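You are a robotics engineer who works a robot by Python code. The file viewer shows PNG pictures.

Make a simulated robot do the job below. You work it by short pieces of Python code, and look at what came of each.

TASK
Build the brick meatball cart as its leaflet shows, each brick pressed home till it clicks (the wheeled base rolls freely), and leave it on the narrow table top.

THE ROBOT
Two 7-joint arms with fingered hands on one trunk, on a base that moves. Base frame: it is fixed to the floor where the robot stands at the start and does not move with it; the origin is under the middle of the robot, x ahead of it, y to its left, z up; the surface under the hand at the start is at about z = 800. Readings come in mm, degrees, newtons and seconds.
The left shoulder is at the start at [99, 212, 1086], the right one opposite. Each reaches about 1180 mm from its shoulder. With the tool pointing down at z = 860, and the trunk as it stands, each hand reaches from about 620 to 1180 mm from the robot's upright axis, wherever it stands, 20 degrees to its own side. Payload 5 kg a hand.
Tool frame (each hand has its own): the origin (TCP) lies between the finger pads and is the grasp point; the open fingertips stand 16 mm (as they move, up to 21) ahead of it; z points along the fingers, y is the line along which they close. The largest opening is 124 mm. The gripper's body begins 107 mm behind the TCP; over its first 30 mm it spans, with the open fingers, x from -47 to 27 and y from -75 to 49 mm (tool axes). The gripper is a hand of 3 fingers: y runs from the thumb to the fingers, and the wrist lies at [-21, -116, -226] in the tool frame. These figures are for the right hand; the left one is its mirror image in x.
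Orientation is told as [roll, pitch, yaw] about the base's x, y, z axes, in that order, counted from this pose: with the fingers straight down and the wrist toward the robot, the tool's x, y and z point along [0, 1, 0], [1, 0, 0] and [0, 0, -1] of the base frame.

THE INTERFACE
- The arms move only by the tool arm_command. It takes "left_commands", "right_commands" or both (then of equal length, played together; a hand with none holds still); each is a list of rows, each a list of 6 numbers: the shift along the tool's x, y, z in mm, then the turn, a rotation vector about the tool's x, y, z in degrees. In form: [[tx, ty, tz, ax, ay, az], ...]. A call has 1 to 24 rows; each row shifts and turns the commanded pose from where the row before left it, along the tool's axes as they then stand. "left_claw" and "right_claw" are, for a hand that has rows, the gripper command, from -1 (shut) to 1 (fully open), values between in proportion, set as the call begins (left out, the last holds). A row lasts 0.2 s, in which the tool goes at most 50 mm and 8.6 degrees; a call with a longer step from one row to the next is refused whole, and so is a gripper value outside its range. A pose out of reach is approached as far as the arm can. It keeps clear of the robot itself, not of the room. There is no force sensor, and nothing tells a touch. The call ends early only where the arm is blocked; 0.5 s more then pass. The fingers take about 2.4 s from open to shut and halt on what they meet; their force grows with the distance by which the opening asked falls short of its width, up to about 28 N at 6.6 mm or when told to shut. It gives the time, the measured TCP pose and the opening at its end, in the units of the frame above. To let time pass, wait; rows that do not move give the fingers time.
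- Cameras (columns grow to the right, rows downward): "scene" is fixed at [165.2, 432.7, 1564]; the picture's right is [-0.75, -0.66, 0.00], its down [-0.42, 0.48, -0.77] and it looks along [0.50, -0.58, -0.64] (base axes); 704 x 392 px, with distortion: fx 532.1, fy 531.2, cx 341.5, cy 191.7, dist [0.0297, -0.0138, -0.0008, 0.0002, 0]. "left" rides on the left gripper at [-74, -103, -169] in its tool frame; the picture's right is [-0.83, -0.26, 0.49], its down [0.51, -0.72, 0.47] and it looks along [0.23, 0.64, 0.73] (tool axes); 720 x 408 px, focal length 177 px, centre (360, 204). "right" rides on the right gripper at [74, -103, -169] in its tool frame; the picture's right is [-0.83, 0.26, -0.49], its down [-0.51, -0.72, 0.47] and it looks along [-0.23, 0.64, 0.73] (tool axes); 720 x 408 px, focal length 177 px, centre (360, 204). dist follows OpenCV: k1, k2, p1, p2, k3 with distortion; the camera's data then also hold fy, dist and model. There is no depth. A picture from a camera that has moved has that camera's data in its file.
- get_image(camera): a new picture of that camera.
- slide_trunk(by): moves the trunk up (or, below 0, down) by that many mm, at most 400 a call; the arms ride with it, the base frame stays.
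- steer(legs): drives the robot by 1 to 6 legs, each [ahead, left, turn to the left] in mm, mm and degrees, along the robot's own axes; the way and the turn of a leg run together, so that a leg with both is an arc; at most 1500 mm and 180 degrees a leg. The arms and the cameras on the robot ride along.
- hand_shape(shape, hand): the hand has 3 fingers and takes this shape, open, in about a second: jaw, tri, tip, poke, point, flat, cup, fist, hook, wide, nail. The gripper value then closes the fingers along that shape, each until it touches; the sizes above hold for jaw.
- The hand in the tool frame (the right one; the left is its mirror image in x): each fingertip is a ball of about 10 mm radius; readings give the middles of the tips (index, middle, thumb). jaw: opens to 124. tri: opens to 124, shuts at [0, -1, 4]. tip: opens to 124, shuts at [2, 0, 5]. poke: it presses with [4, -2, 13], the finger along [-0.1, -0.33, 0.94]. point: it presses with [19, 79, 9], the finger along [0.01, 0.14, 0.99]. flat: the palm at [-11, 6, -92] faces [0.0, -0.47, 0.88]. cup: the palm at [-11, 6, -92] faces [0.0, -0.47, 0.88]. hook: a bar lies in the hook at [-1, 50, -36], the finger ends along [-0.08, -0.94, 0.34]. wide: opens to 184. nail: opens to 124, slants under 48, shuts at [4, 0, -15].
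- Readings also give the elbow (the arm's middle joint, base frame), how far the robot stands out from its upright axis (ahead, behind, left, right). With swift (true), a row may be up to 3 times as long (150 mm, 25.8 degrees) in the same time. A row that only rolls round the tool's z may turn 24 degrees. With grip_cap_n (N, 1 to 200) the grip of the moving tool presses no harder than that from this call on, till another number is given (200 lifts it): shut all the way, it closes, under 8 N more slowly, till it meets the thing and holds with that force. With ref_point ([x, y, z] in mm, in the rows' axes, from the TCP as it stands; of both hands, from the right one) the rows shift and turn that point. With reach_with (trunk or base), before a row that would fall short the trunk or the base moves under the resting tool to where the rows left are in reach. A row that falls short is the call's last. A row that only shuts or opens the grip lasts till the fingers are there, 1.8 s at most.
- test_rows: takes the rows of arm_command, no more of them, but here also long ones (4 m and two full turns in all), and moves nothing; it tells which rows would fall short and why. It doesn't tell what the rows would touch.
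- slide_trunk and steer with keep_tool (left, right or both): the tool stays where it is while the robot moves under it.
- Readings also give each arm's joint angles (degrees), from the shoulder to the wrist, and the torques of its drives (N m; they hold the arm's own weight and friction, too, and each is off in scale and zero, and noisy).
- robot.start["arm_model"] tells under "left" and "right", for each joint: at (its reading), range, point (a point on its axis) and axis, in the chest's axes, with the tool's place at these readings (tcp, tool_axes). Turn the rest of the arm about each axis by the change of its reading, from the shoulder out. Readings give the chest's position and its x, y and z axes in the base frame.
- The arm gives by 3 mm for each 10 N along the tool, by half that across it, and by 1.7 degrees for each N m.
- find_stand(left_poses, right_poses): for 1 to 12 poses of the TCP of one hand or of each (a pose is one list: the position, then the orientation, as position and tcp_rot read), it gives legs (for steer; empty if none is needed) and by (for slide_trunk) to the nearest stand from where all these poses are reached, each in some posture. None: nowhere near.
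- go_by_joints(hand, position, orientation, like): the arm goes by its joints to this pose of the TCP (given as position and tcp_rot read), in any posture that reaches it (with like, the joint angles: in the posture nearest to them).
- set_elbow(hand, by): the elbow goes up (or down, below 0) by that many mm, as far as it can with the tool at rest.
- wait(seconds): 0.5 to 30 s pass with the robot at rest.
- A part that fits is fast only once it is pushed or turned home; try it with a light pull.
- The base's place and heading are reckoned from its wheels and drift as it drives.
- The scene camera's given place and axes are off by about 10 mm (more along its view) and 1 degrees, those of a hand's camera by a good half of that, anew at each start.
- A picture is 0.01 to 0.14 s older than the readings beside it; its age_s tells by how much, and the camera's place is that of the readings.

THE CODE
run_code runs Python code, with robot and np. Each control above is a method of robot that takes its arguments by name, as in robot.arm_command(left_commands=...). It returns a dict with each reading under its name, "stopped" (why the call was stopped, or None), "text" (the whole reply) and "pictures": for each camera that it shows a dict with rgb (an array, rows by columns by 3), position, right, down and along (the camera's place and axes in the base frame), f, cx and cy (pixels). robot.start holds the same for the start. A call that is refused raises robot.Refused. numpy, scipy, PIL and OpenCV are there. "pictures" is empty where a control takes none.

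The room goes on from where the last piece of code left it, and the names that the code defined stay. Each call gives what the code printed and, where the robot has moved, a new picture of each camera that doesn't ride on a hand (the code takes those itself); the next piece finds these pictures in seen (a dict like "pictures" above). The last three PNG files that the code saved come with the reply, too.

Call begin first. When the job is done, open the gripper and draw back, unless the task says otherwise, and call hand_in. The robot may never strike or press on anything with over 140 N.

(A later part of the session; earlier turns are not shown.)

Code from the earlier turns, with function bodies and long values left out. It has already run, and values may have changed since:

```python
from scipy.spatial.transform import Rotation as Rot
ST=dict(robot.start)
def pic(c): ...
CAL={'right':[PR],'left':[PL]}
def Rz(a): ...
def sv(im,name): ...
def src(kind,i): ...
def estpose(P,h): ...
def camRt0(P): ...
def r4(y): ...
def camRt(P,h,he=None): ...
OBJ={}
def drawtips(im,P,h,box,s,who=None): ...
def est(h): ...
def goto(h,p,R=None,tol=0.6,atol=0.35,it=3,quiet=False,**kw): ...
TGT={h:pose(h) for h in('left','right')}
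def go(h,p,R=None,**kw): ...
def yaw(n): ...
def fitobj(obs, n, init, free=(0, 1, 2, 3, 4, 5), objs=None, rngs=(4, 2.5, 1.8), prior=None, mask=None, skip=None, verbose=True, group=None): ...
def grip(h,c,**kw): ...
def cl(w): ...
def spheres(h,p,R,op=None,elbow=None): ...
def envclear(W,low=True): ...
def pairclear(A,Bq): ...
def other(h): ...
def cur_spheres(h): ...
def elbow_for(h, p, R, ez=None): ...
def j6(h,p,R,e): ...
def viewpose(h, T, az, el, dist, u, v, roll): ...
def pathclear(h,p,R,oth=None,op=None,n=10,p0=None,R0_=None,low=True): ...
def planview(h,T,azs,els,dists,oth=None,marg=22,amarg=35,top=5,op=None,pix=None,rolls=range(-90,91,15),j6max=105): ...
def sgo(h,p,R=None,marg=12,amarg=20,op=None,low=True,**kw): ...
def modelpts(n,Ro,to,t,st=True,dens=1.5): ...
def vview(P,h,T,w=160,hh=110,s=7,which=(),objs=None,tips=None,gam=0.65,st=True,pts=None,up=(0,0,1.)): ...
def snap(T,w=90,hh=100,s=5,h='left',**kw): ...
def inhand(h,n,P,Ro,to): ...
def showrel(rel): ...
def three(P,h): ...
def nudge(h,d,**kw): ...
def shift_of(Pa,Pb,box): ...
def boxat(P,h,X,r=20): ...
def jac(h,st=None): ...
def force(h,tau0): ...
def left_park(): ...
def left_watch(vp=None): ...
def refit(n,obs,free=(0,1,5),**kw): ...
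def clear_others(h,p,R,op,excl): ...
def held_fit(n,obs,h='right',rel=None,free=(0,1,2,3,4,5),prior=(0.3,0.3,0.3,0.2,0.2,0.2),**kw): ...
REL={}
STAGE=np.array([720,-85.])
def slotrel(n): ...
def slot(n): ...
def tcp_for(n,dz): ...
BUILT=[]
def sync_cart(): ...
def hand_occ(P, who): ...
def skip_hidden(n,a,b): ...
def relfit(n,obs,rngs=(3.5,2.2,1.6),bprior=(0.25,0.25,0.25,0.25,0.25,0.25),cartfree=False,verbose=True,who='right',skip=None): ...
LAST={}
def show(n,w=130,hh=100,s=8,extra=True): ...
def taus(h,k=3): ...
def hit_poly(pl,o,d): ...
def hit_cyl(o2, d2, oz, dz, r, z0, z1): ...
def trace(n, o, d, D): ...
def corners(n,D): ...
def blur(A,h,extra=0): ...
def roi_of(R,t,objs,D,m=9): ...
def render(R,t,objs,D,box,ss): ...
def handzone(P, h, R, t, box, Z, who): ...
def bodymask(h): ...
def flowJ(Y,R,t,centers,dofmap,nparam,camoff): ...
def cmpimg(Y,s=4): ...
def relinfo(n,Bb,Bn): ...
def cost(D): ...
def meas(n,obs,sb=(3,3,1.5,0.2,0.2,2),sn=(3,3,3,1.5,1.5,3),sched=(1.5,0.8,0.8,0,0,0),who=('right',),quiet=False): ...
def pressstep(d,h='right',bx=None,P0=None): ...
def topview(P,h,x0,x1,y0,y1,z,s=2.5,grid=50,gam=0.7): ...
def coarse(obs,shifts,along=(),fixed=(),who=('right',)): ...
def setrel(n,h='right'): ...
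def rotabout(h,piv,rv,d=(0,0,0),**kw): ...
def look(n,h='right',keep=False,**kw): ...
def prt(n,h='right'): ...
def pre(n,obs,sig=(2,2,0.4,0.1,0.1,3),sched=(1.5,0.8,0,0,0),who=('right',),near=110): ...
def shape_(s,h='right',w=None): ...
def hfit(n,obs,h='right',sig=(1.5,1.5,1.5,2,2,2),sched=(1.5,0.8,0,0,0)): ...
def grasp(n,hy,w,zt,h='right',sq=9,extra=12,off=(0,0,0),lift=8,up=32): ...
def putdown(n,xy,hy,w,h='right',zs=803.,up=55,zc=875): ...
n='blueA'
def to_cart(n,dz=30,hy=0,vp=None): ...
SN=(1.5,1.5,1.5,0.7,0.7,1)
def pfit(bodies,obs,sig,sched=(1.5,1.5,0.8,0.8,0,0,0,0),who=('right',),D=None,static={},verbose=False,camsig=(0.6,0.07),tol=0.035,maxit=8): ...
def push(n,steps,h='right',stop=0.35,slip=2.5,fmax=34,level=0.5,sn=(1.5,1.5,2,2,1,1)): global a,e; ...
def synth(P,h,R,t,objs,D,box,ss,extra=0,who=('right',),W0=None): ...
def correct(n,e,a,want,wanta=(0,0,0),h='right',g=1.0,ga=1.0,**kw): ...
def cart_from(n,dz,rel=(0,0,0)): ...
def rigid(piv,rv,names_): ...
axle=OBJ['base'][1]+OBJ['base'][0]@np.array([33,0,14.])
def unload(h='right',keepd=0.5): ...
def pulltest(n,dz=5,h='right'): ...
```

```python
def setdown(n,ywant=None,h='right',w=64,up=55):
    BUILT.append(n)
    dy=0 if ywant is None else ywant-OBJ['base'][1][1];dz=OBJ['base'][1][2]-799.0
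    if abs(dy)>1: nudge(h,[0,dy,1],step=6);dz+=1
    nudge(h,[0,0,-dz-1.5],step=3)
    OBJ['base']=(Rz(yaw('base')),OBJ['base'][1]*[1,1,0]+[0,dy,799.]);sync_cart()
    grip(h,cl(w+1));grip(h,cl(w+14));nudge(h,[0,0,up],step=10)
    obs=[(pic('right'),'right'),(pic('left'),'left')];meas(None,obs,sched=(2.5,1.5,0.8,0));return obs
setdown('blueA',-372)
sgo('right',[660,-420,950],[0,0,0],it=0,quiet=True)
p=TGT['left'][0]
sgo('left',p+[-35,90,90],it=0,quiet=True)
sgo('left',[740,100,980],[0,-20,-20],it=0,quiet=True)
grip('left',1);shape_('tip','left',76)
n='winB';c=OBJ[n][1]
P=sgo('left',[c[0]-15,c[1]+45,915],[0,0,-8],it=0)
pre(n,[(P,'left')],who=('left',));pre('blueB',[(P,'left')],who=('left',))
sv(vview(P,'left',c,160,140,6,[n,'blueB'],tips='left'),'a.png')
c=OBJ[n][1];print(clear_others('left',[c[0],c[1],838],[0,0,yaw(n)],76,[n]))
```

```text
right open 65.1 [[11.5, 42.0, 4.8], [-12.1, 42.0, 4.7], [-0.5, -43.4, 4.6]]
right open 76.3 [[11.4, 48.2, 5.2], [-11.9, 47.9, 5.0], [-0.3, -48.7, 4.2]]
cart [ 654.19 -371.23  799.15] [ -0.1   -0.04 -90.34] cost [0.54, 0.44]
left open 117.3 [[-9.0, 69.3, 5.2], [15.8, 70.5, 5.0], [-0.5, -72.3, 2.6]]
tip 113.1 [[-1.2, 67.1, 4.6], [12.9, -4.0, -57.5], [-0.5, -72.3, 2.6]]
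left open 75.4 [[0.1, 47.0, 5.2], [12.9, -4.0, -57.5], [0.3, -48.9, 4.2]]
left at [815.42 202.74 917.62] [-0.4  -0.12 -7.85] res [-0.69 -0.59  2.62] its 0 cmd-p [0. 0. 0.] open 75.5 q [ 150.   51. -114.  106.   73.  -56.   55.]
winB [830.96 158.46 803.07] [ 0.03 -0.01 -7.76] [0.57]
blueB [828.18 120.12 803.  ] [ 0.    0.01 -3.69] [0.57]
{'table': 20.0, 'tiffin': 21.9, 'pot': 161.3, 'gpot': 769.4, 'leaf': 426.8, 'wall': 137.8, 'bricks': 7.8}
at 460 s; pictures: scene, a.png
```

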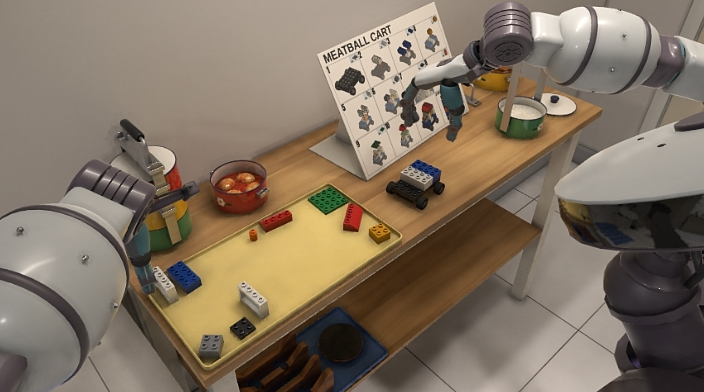

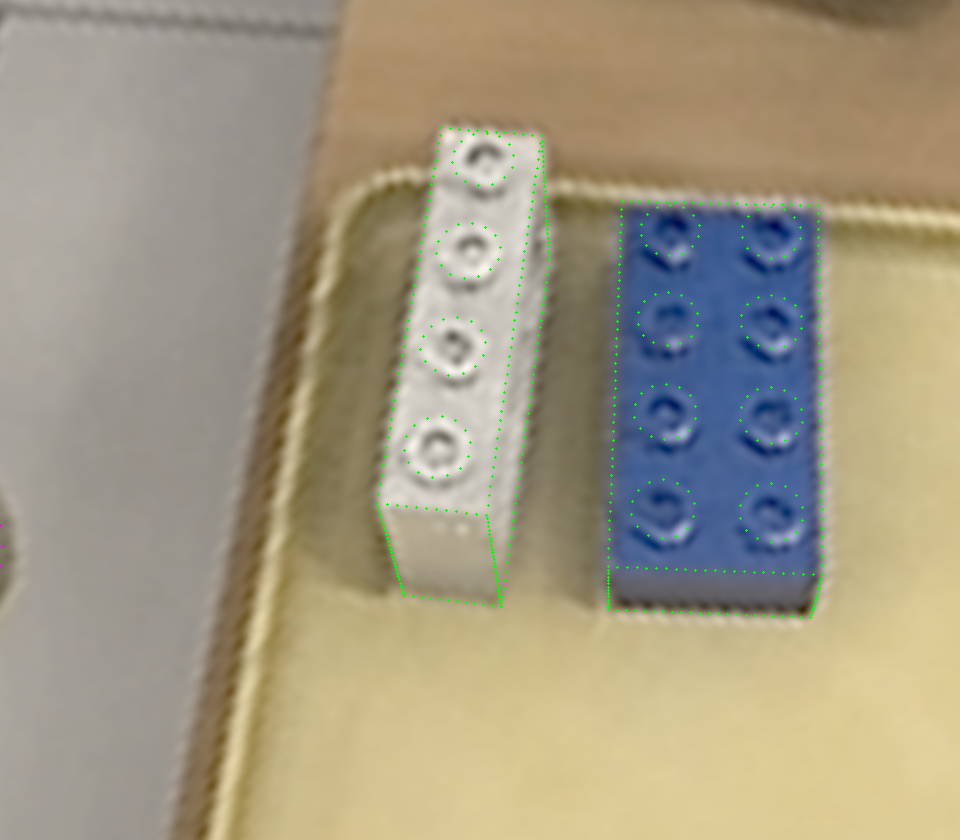

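```python
P=grasp('winB',yaw('winB'),64,34,h='left',sq=7,extra=11,up=30)
sv(vview(P,'left',OBJ['winB'][1]+[0,0,20],140,120,7,['winB','blueB'],tips='left'),'a.png')
assert ST['left_opening']>55
nudge('left',[0,0,50],step=12)
putdown('winB',[750,25],0,64,h='left',zc=895,up=55)
P=go('left',[760,70,915],[0,0,0],it=0,quiet=True);pre('winB',[(P,'left')],who=('left',))
sv(vview(P,'left',OBJ['winB'][1]+[0,0,20],140,120,7,['winB','winA'],tips='left'),'b.png')
```

```text
left at [831.39 159.46 837.8 ] [-0.34 -0.13 -7.9 ] res [0.43 1.   0.73] its 3 cmd-p [-1.02  1.43  0.32] open 75.5 q [ 144.   45. -115.  105.   65.  -53.   63.]
left open 65.7 [[0.3, 42.2, 5.1], [13.6, -3.3, -55.3], [-0.4, -43.4, 3.9]]
left open 58.7 [[0.3, 38.5, 4.2], [13.7, -3.3, -71.5], [0.3, -41.1, 4.8]]
   in hand: t [-0.3  -0.35 34.76] rot [0.45 0.14 0.09]
winB [828.89 156.85 810.71] [-1.87  0.47 -8.1 ] [0.65]
   in hand: t [-1.35 -0.89 35.22] rot [-1.47  0.57 -0.23]
open 58.9
down at [-2.59  0.61 -0.95] F [ 0.27 -0.53  2.35]
left open 65.6 [[0.2, 41.4, 5.2], [12.8, -4.8, -56.9], [0.0, -43.9, 4.0]]
left open 76.9 [[0.0, 48.9, 5.1], [12.8, -4.8, -56.9], [-0.5, -50.8, 3.9]]
winB [748.48  26.43 803.02] [-0.01  0.01  0.46] [0.67]
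at 484 s; pictures: scene, a.png, b.png
```

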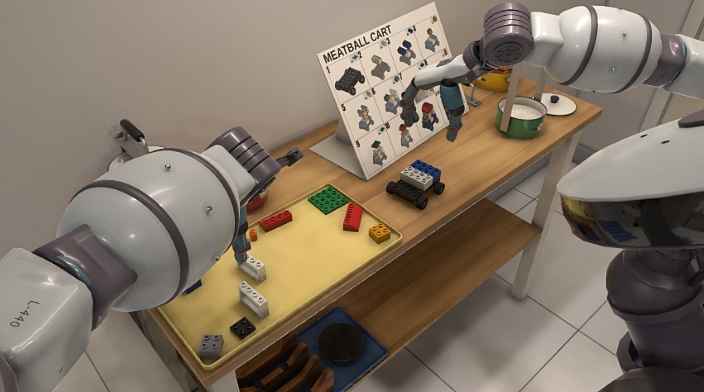

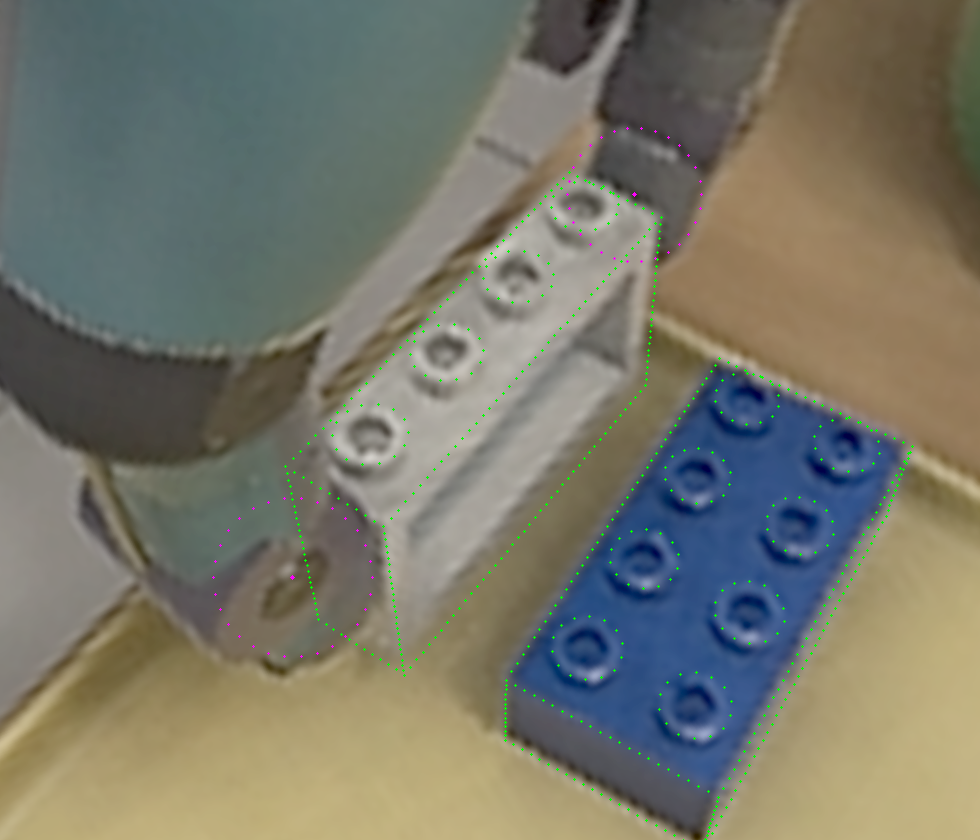

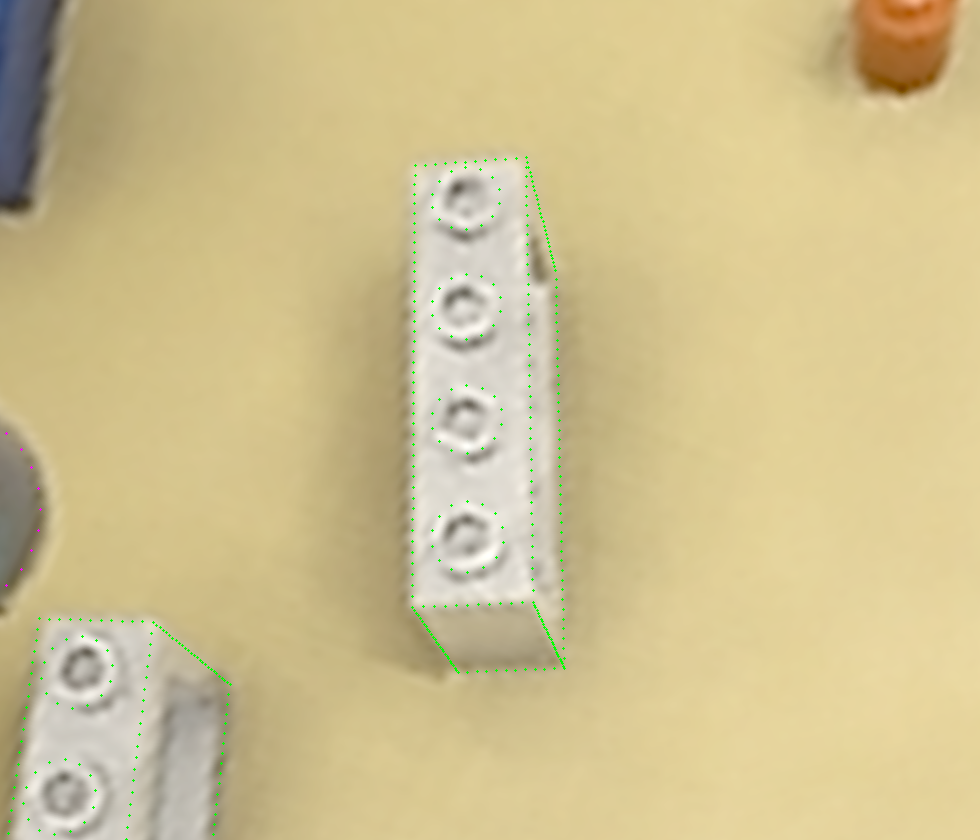

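```python
grip('left',1);shape_('tri','left',46)
n='blueB';c=OBJ[n][1];hy=yaw(n)-90
print(clear_others('left',[c[0],c[1],821],[0,0,hy],46,[n]))
sgo('left',[770,130,930],[0,0,-50],it=0,quiet=True)
sgo('left',[c[0],c[1],890],[0,0,hy],it=0,marg=10)
P=grasp(n,hy,32,18,h='left',sq=7,extra=14)
sv(vview(P,'left',OBJ[n][1]+[0,0,10],140,120,7,[n],tips='left'),'a.png')
assert ST['left_opening']>24
nudge('left',[-10,0,50],step=12)
putdown(n,STAGE,-90,32,h='left',zc=880,up=65)
```

```text
left open 114.0 [[-0.1, 70.4, 3.6], [12.8, -4.8, -56.9], [0.4, -72.1, 2.8]]
tri 118.2 [[-12.5, 69.1, 5.2], [11.8, 72.6, 4.7], [0.4, -72.1, 2.8]]
left open 46.2 [[-12.1, 32.0, 5.3], [11.6, 31.8, 5.2], [-0.1, -33.9, 2.7]]
{'table': 3.0, 'tiffin': 38.3, 'pot': 113.3, 'gpot': 763.1, 'leaf': 375.1, 'wall': 138.2, 'bricks': 37.0}
left at [827.78 116.77 890.42] [ -0.01  -0.2  -93.87] res [-0.4  -3.35  0.42] its 0 cmd-p [0. 0. 0.] open 46.2 q [132.  39. -95.  78. 126. -69. -61.]
left at [828.39 120.69 821.43] [ -0.03  -0.13 -93.72] res [0.2  0.57 0.43] its 3 cmd-p [-0.16  1.44 -0.12] open 46.2 q [128.  39. -96.  78. 125. -65. -64.]
left open 31.9 [[-11.4, 25.4, 4.9], [13.1, 25.7, 5.2], [0.0, -27.0, 3.8]]
left open 27.3 [[-12.4, 24.4, 4.7], [12.1, 23.9, 5.4], [0.9, -24.4, 3.1]]
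   in hand: t [-0.08  0.46 18.5 ] rot [ 0.14 -0.03 90.03]
blueB [829.2  118.49 811.73] [ 0.55  0.44 -3.08] [0.63]
   in hand: t [ 0.67  0.02 17.99] rot [ 0.65  0.43 90.66]
open 28.0
down at [-0.18  0.57  0.05] F [-0.92 -0.19 -0.09]
left open 34.7 [[-12.1, 26.2, 6.1], [12.8, 26.6, 5.4], [0.0, -27.1, 2.4]]
left open 45.5 [[-11.4, 31.8, 5.0], [11.6, 32.8, 4.2], [0.8, -33.0, 3.4]]
at 520 s; pictures: scene, a.png
```

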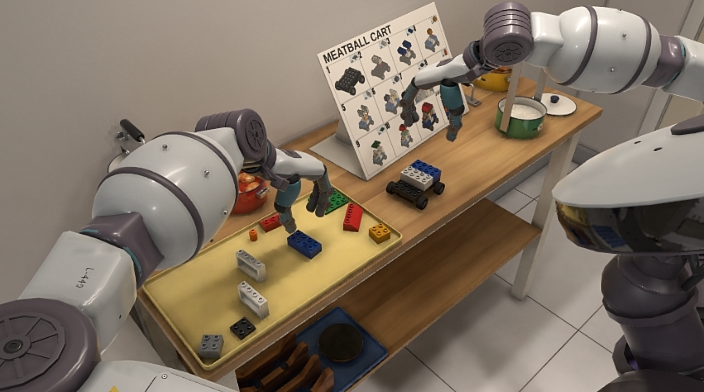

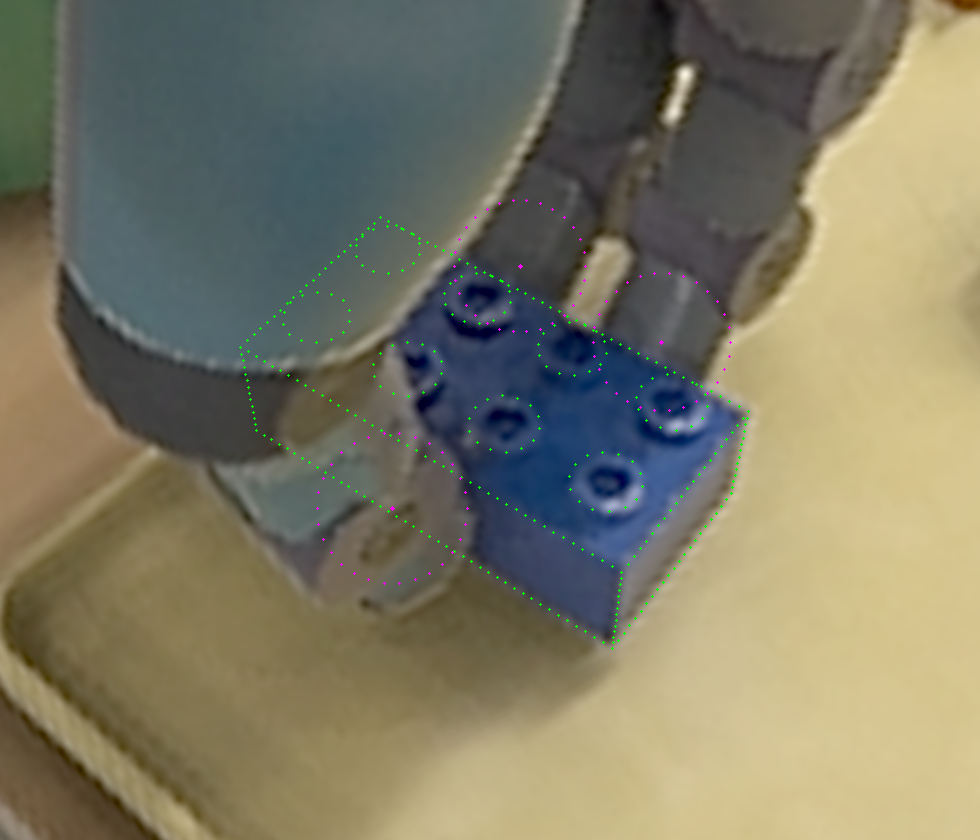

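```python
sgo('left',[730,0,980],[0,-10,-70],it=0,quiet=True,claw=cl(10))
sgo('left',[730,150,1000],[0,-30,-25],it=0,quiet=True)
sgo('left',[700,430,1010],[0,-15,-20],it=0,quiet=True)
n='blueB'
sgo('right',[700,-200,930],[0,0,0],it=0,quiet=True)
P=sgo('right',[STAGE[0]+10,STAGE[1]-45,885],[0,0,0],it=0,quiet=True);pre(n,[(P,'right')])
P=grasp(n,yaw(n),64,18,sq=11,off=(0,1.5,0))
assert ST['right_opening']>54
nudge('right',[0,0,60],step=15)
VP=viewpose('left',np.array([654,-362,855.]),103,18,190,535,195,20)
to_cart(n,27)
e,a=look(n,sn=(2,2,2,1,1,1.5));showrel(REL[n]);show(n,130,110,8)
```

```text
blueB [719.49 -84.81 802.84] [0.01 0.02 0.01] [0.47]
right at [718.39 -83.73 820.47] [0.04 0.18 0.04] res [-1.1  -0.42 -0.37] its 3 cmd-p [-0.44  0.22  2.15] open 76.1 q [119.  45. -86. 121.  49. -82.  78.]
right open 64.7 [[13.7, 42.4, 5.4], [-12.0, 42.3, 5.3], [0.7, -44.0, 4.1]]
right open 56.7 [[11.8, 38.1, 5.9], [-13.0, 38.8, 4.7], [0.1, -40.8, 3.5]]
   in hand: t [-1.25  1.12 17.54] rot [-0.04 -0.25 -0.03]
blueB [719.7  -83.16 809.69] [ 1.42 -0.55  1.26] [0.37]
   in hand: t [-1.56 -0.12 17.71] rot [ 1.38 -0.85  1.19]
open 56.7
target [ 654.89 -337.21  875.78] [-1.44  0.91 -1.56]
left at [ 802.29 -283.75  877.76] [ -4.85 -48.87 -44.76] res [-1.33 -1.2  -1.09] its 0 cmd-p [0. 0. 0.] open 10.8 q [117.  20. -97. 100. -16. -32. 102.]
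blueB off [ 0.84  0.17 27.92] rot [ 0.3   0.01 -0.96] sd [0.09 0.12 0.07] | cart [ 653.32 -370.68  798.97] [ -0.01  -0.02 -90.34] cost [0.37, 0.39]
   in hand: t [-2.13 -0.38 17.83] rot [ 0.24 -0.04  0.38]
at 557 s; pictures: scene, a.png, b.png
```

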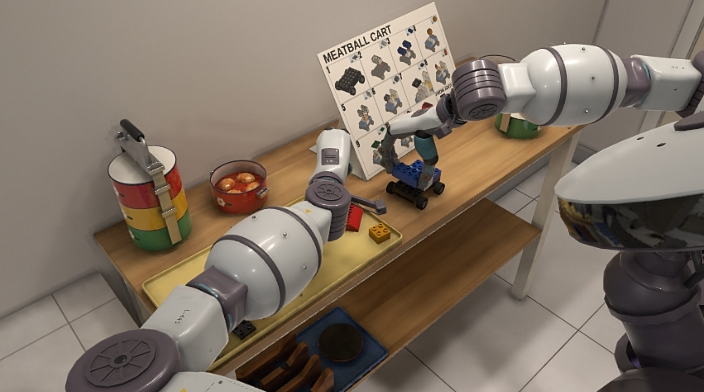

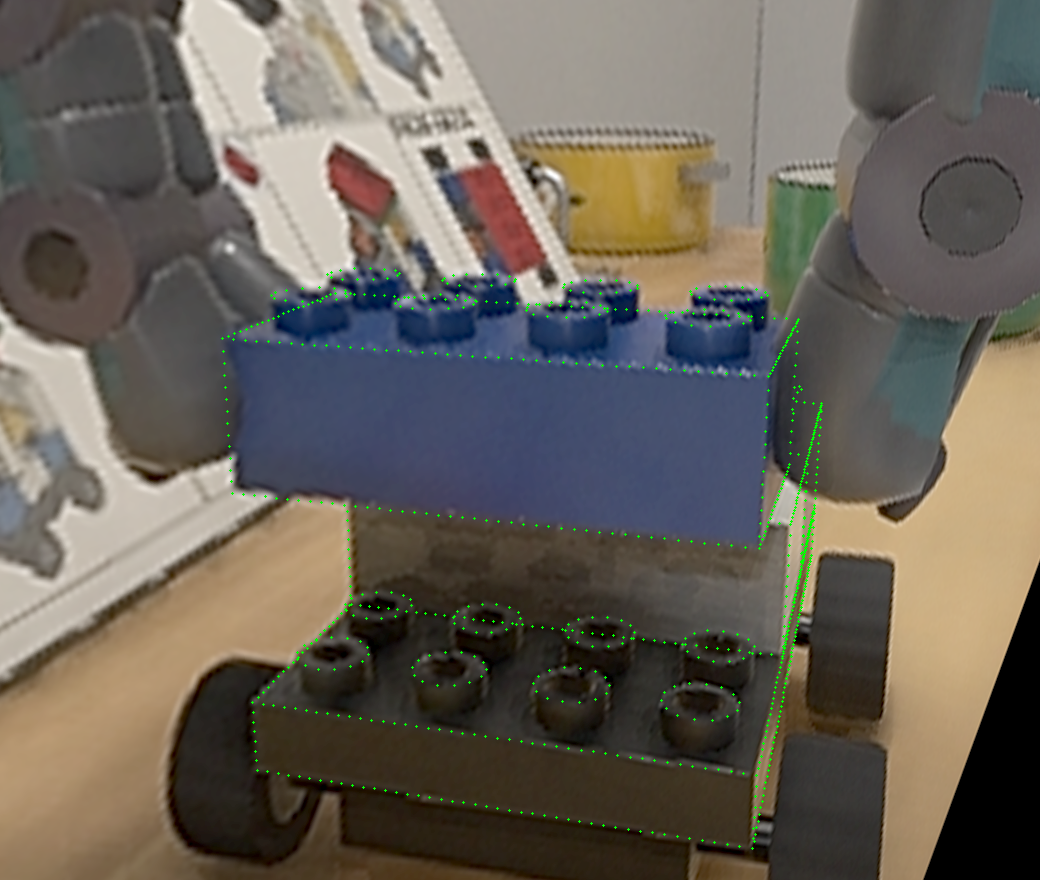

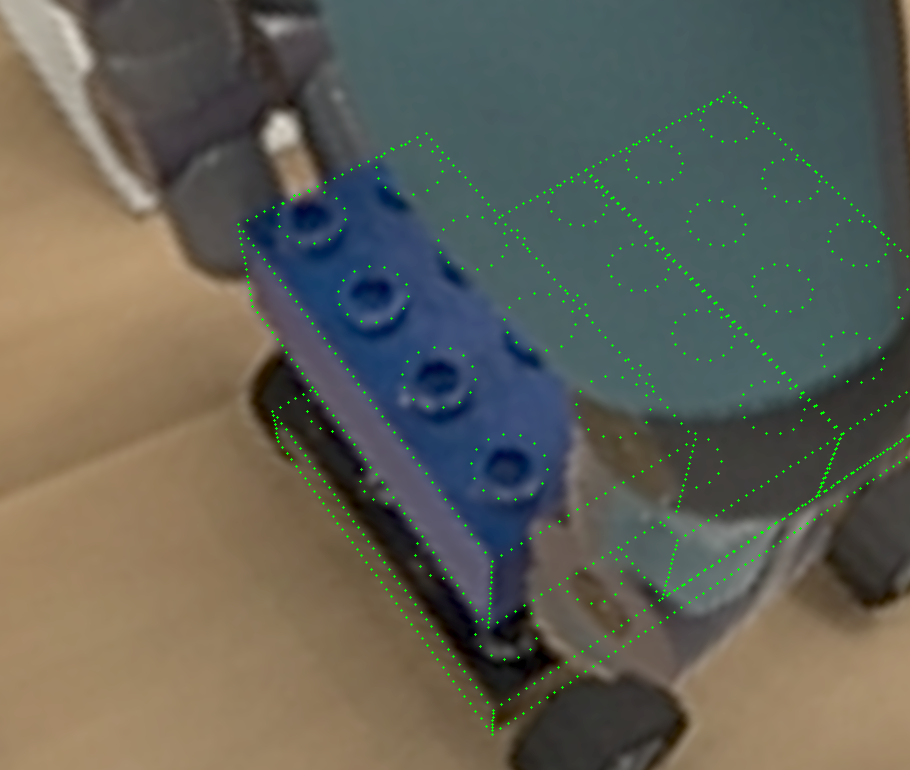

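```python
print(pairclear(cur_spheres('left'),cur_spheres('right')))
correct(n,e,a,[0,2.5,24],[-4,0,0]);e,a=look(n,sn=SN,sched=(0.8,0))
correct(n,e,a,[0,2,8],[-4,0,0],ga=0.7);e,a=look(n,sn=SN,sched=(0.8,0))
correct(n,e,a,[0,0.3,6],[-4,0,0],ga=0.7);e,a=look(n,sn=SN,sched=(0.8,0));tau0=taus('right');prt(n)
print(pairclear(cur_spheres('left'),cur_spheres('right')))
show(n,130,110,8)
```

```text
63.934175996086225
blueB off [ 0.1   3.02 23.52] rot [-4.54  0.02 -0.25] sd [0.08 0.12 0.06] | cart [ 653.23 -370.55  798.88] [ -0.05   0.35 -90.34] cost [0.37, 0.43]
blueB off [0.31 2.17 7.75] rot [-3.98 -0.12  0.38] sd [0.07 0.12 0.06] | cart [ 653.47 -370.65  799.11] [ -0.01   0.2  -90.3 ] cost [0.47, 0.4]
blueB off [-0.12 -0.16  6.47] rot [-3.43 -0.34  0.51] sd [0.07 0.11 0.06] | cart [ 653.49 -370.8   799.17] [ -0.01   0.17 -90.32] cost [0.4, 0.36]
      F [-0. -0. -0.] defl [0.3 1.1 0.2] op 57.3 inhand [-2.2 -0.6 17. ] [ 0.9 -0.3  1.2]
62.15581113537681
at 559 s; pictures: scene, a.png, b.png
```

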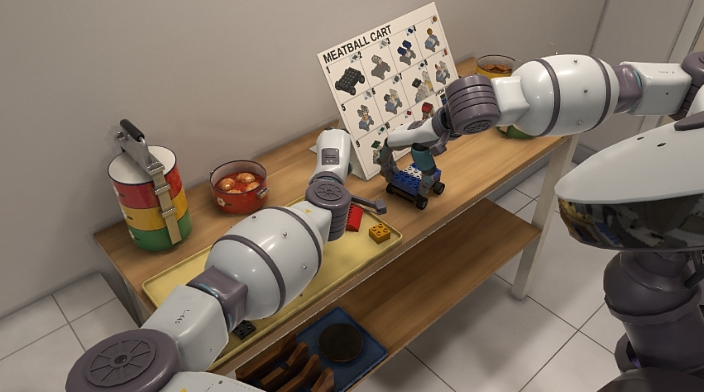

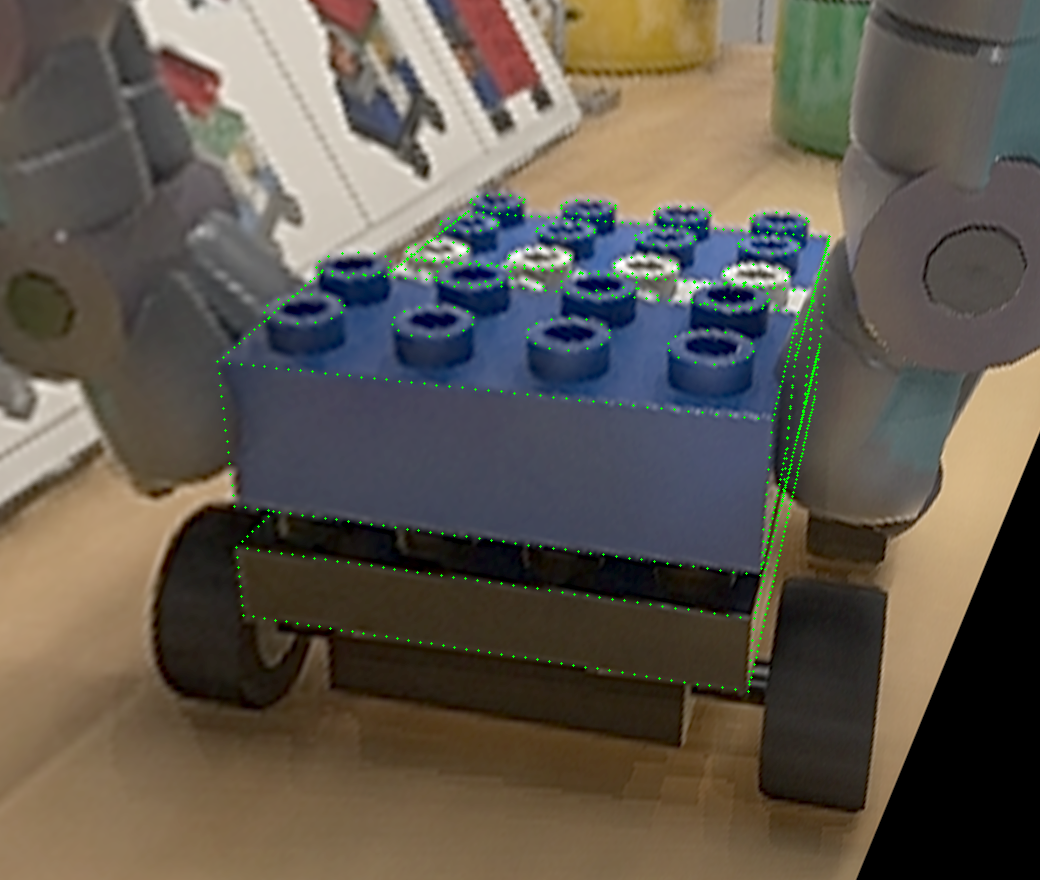

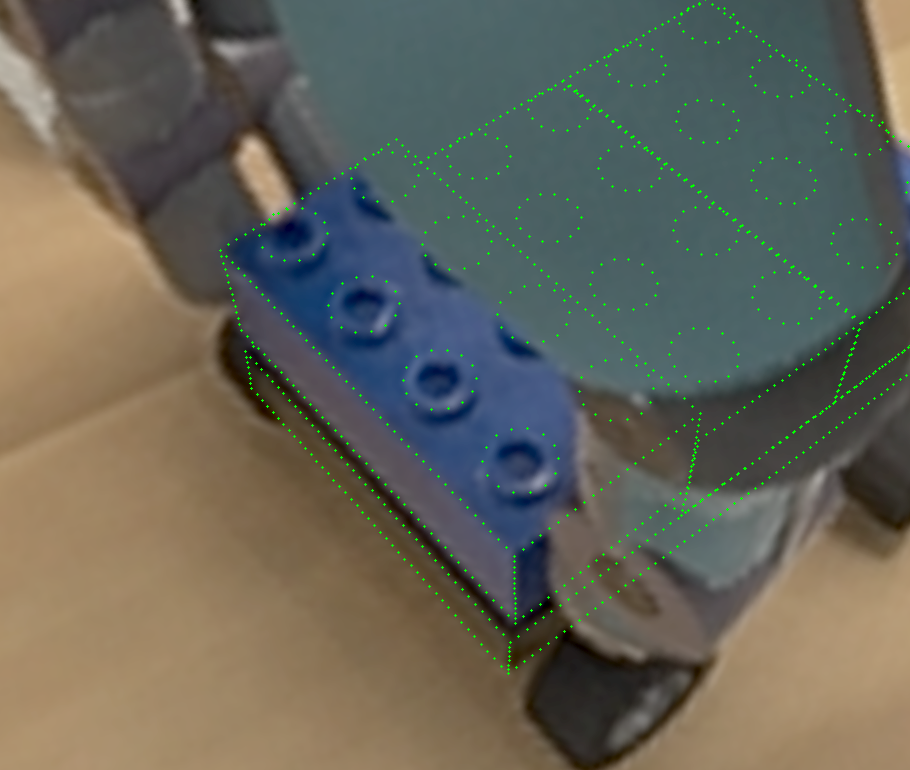

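```python
SBT=(2,2,2,2.5,0.4,1.5)
correct(n,e,a,[0,0.0,3.6],[-3,0,0],ga=0.7);e,a=look(n,sn=SN,sb=SBT,sched=(1.5,0.8,0));prt(n)
rotabout('right',OBJ[n][1],[2,0,0],[0,0,-2]);e,a=look(n,sn=(1.5,1.5,2,2,0.7,1),sb=SBT,sched=(1.5,0.8,0));prt(n)
show(n,130,110,8)
```

```text
blueB off [-0.51  0.15  4.25] rot [-2.74 -0.27  0.52] sd [0.07 0.12 0.06] | cart [ 653.57 -370.48  799.22] [ -0.07   0.17 -90.31] cost [0.4, 0.39]
      F [ 1.  -0.1  1.2] defl [-0.1  1.7  0.9] op 57.3 inhand [-2.2 -0.6 17. ] [ 1.2 -0.4  1.2]
blueB off [-0.52  0.19  3.97] rot [-0.91 -0.24  0.33] sd [0.07 0.12 0.06] | cart [ 653.54 -370.87  799.08] [ -0.03   0.13 -90.48] cost [0.38, 0.37]
      F [1.5 0.1 4.6] defl [0.2 0.8 2.4] op 56.9 inhand [-2.1 -0.7 16.8] [ 1.  -0.2  1. ]
at 560 s; pictures: scene, a.png, b.png
```

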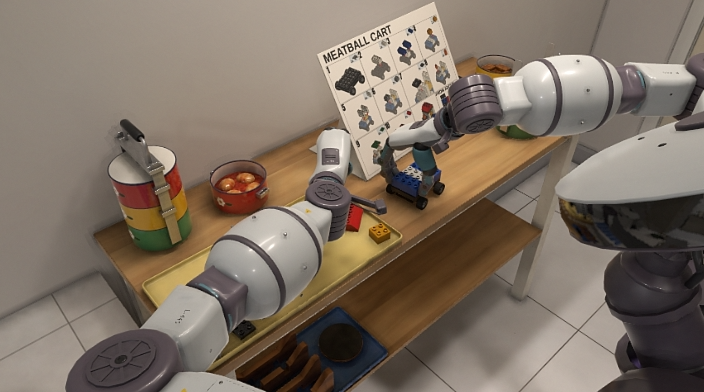

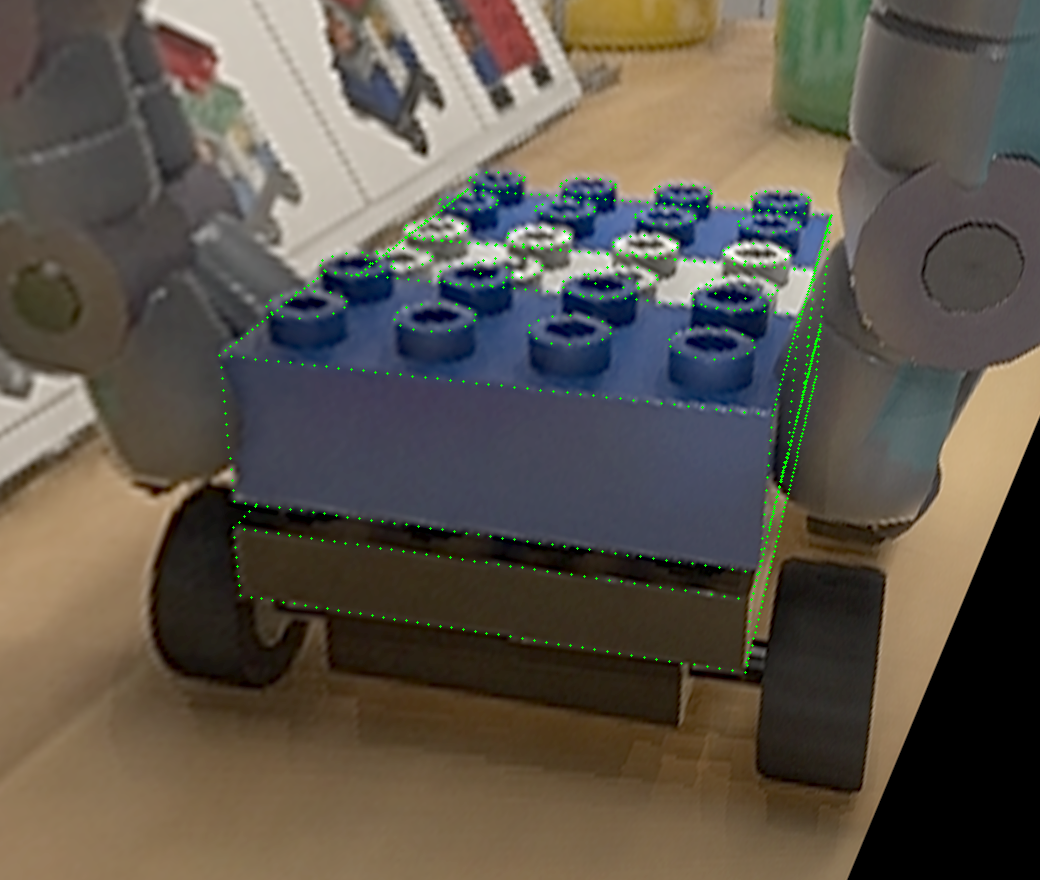

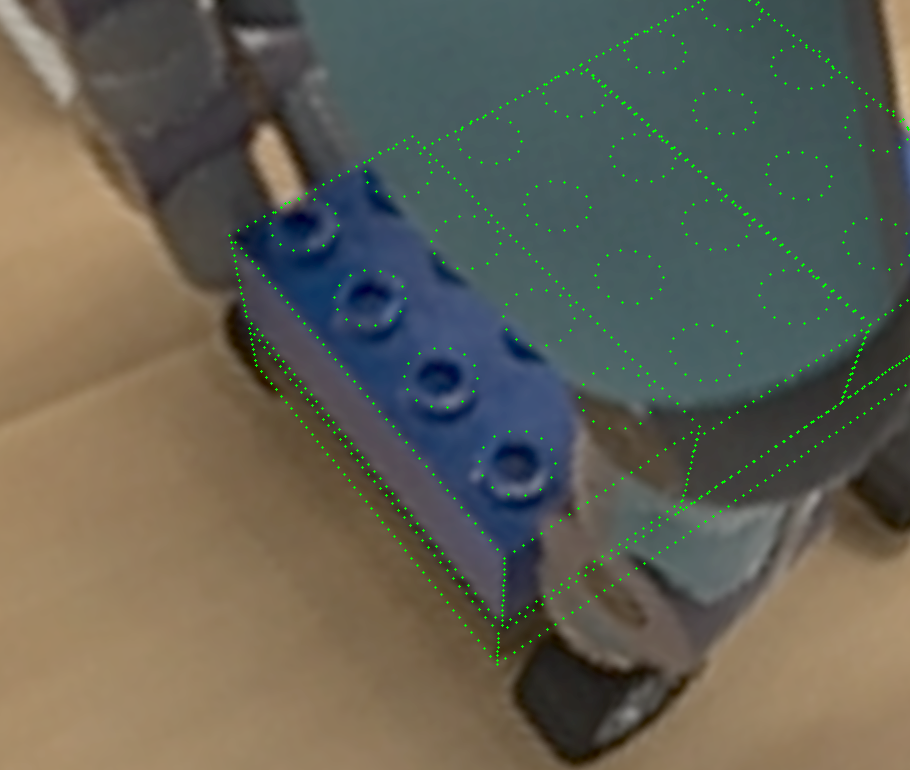

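```python
for i in range(4):
    nudge('right',[0.7,0,0.7 if i==0 else 0]);e,a=look(n,keep=True,sn=(1.5,1.5,2,2,0.7,1),sb=SBT,sched=(0.8,0));prt(n)
    if e[2]<3.3 or e[0]>0.1: break
show(n,130,110,8)
```

```text
blueB off [ 0.23 -0.44  3.27] rot [-1.22 -0.14 -0.15] sd [0.07 0.12 0.06] | cart [ 653.25 -370.15  799.19] [ -0.04   0.09 -90.14] cost [0.42, 0.38]
      F [-0.3  0.1  2.7] defl [-0.4  1.2  0.8] op 56.9 inhand [-2.1 -0.8 16.7] [ 0.6 -0.2  0.9]
at 561 s; pictures: scene, a.png, b.png
```

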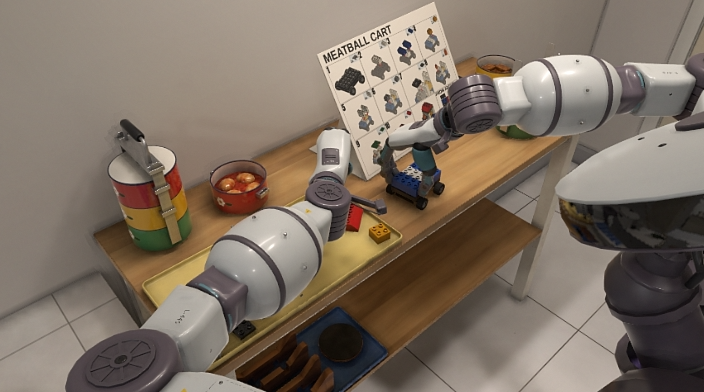

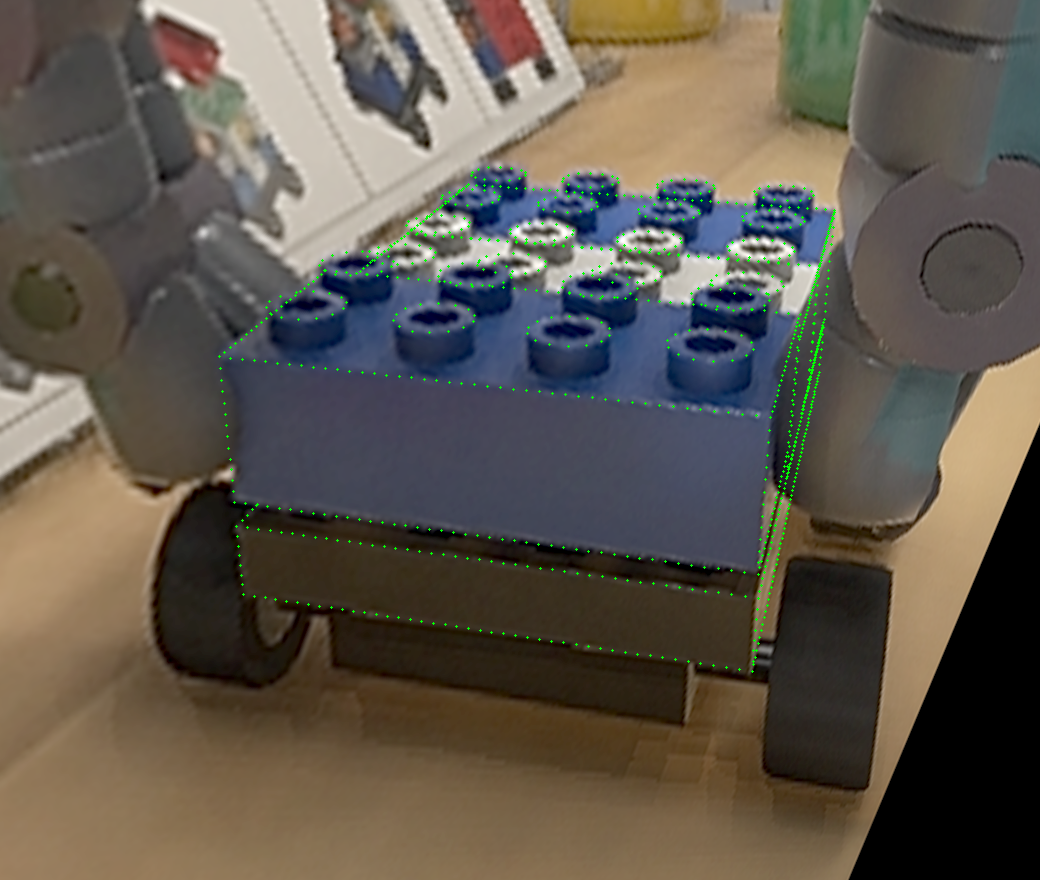

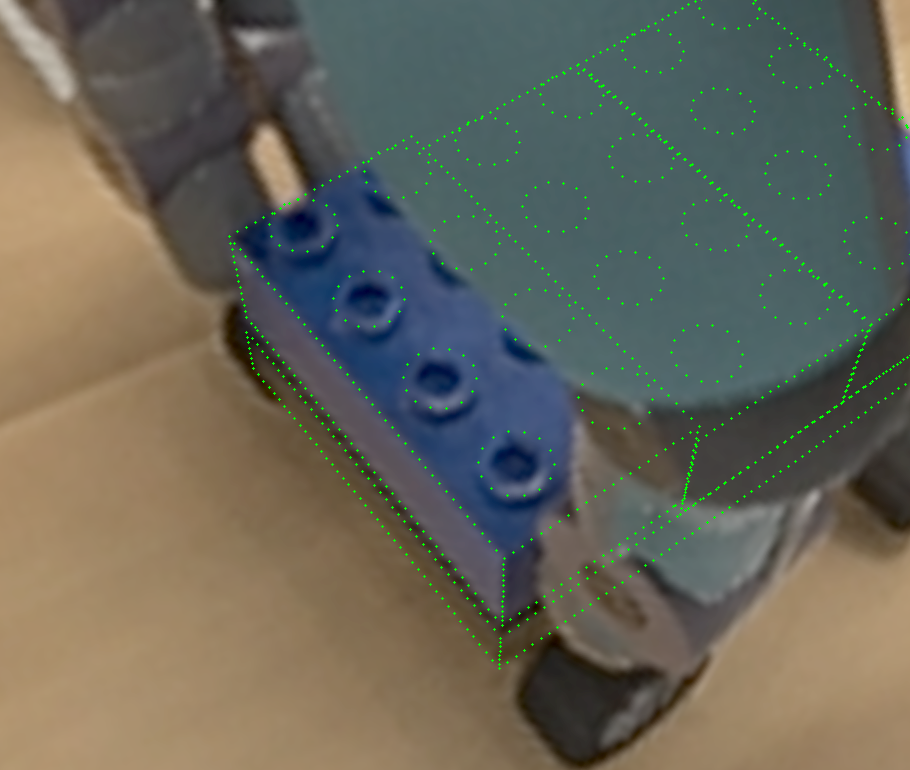

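```python
r_=push(n,[2.5,3,3,2,2,2,1.5,1.5],level=0.6,fmax=30);print(r_)
if r_=='down':
    nudge('right',[0,0,-2.5]);unload();e,a=pulltest(n,6)
show(n,130,110,8)
```

```text
blueB off [ 0.24 -0.41  3.09] rot [-0.94  0.01 -0.22] sd [0.07 0.11 0.06] | cart [ 653.12 -369.53  799.15] [  0.01   0.09 -90.08] cost [0.43, 0.39]
      F [-1.   0.   7.9] defl [-0.5  1.8  3.3] op 56.9 inhand [-2.2 -0.8 16.7] [ 0.  -0.1  0.9]
blueB off [ 0.2  -0.41  2.94] rot [-0.83  0.04 -0.22] sd [0.07 0.12 0.06] | cart [ 653.13 -369.31  798.98] [  0.02   0.11 -90.09] cost [0.39, 0.42]
      F [ 0.6 -0.3 13.9] defl [-0.5  2.5  5.5] op 57.0 inhand [-2.3 -0.7 16.3] [-0.1 -0.1  0.8]
blueB off [ 0.24 -0.44  2.74] rot [-0.77 -0.08 -0.07] sd [0.07 0.12 0.06] | cart [ 653.02 -368.91  798.89] [ -0.02   0.1  -90.12] cost [0.4, 0.39]
      F [ 1.4 -0.2 15. ] defl [-0.9  3.1  8. ] op 56.8 inhand [-2.5 -0.5 16.2] [-0.8  0.1  1. ]
blueB off [ 0.25 -0.43  2.66] rot [-0.99 -0.23 -0.17] sd [0.07 0.12 0.06] | cart [ 652.84 -368.58  798.77] [  0.02   0.15 -90.02] cost [0.37, 0.39]
      F [-0.5 -0.8 18.4] defl [-0.8  3.2  9.1] op 56.8 inhand [-2.4 -0.8 15.7] [-1.3 -0.1  1. ]
blueB off [ 0.2  -0.2   0.16] rot [-1.02 -0.08 -0.13] sd [0.07 0.13 0.06] | cart [ 653.   -369.22  799.03] [ -0.03   0.15 -90.05] cost [0.37, 0.39]
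      F [ 1.3  0.4 16.9] defl [-0.6  2.4  9.2] op 56.9 inhand [-2.4 -0.7 15.6] [-2.1 -0.3  1. ]
down
blueB off [ 0.16 -0.4  -0.13] rot [-0.85 -0.09 -0.19] sd [0.07 0.13 0.06] | cart [ 653.31 -369.06  801.96] [ -0.64   2.   -90.55] cost [0.35, 0.42]
      F [ 1.4 -0.1 -1.2] defl [-0.1  1.  -0.5] op 56.7 inhand [-1.9 -0.5 16.8] [-0.2 -0.1  0.4]
at 566 s; pictures: scene, a.png, b.png
```

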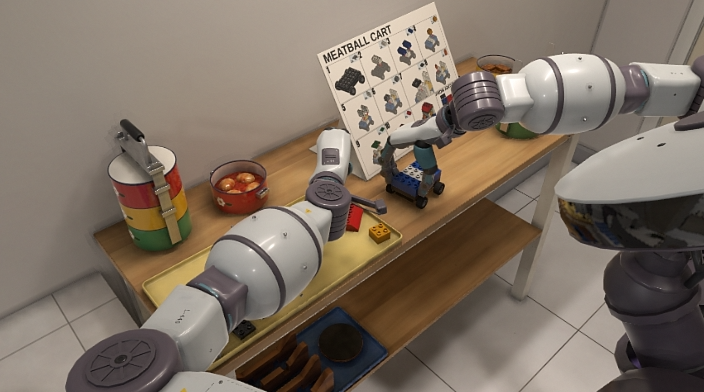

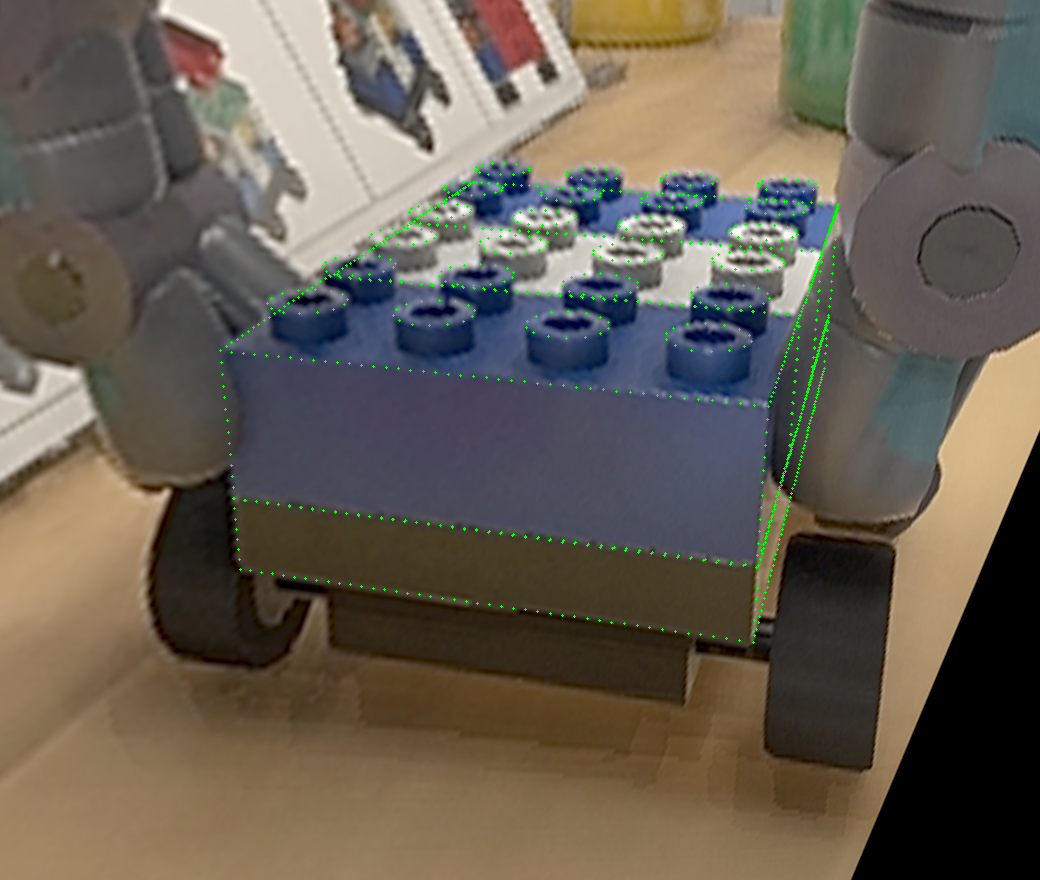

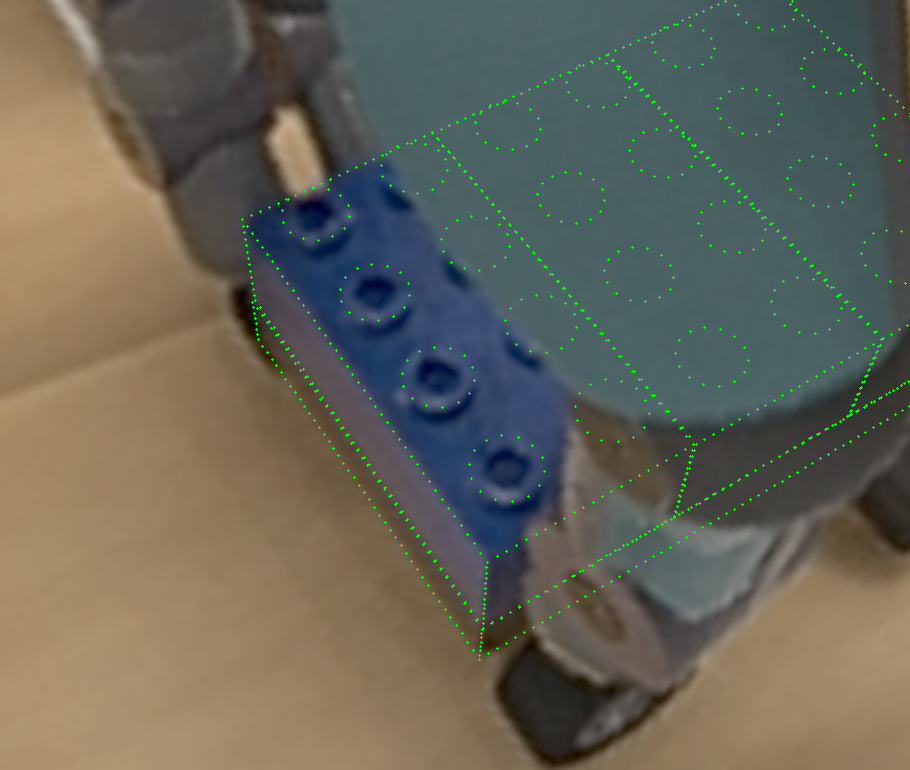

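```python
setdown('blueB',None)
def rimfit(Pl,x0,x1,y0,y1,zs):
    out=[]
    for z in zs:
        out.append(np.hstack([topview(P,h,x0,x1,y0,y1,z,5,grid=10) for P,h in Pl]))
    return np.vstack(out)
Pl=[(CAL['right'][1],'right'),(CAL['right'][3],'right'),(CAL['left'][6],'left'),(LAST['right'],'right')]
sv(rimfit(Pl,580,650,-245,-175,[810,814,818]),'a.png')
```

```text
right open 65.3 [[12.0, 41.8, 4.6], [-11.4, 41.8, 4.9], [0.6, -43.7, 4.2]]
right open 76.7 [[13.1, 48.3, 5.4], [-12.8, 48.1, 5.3], [-0.2, -48.6, 3.9]]
cart [ 653.42 -370.14  798.69] [ -0.09   0.08 -90.58] cost [0.41, 0.44]
at 572 s; pictures: scene, a.png
```

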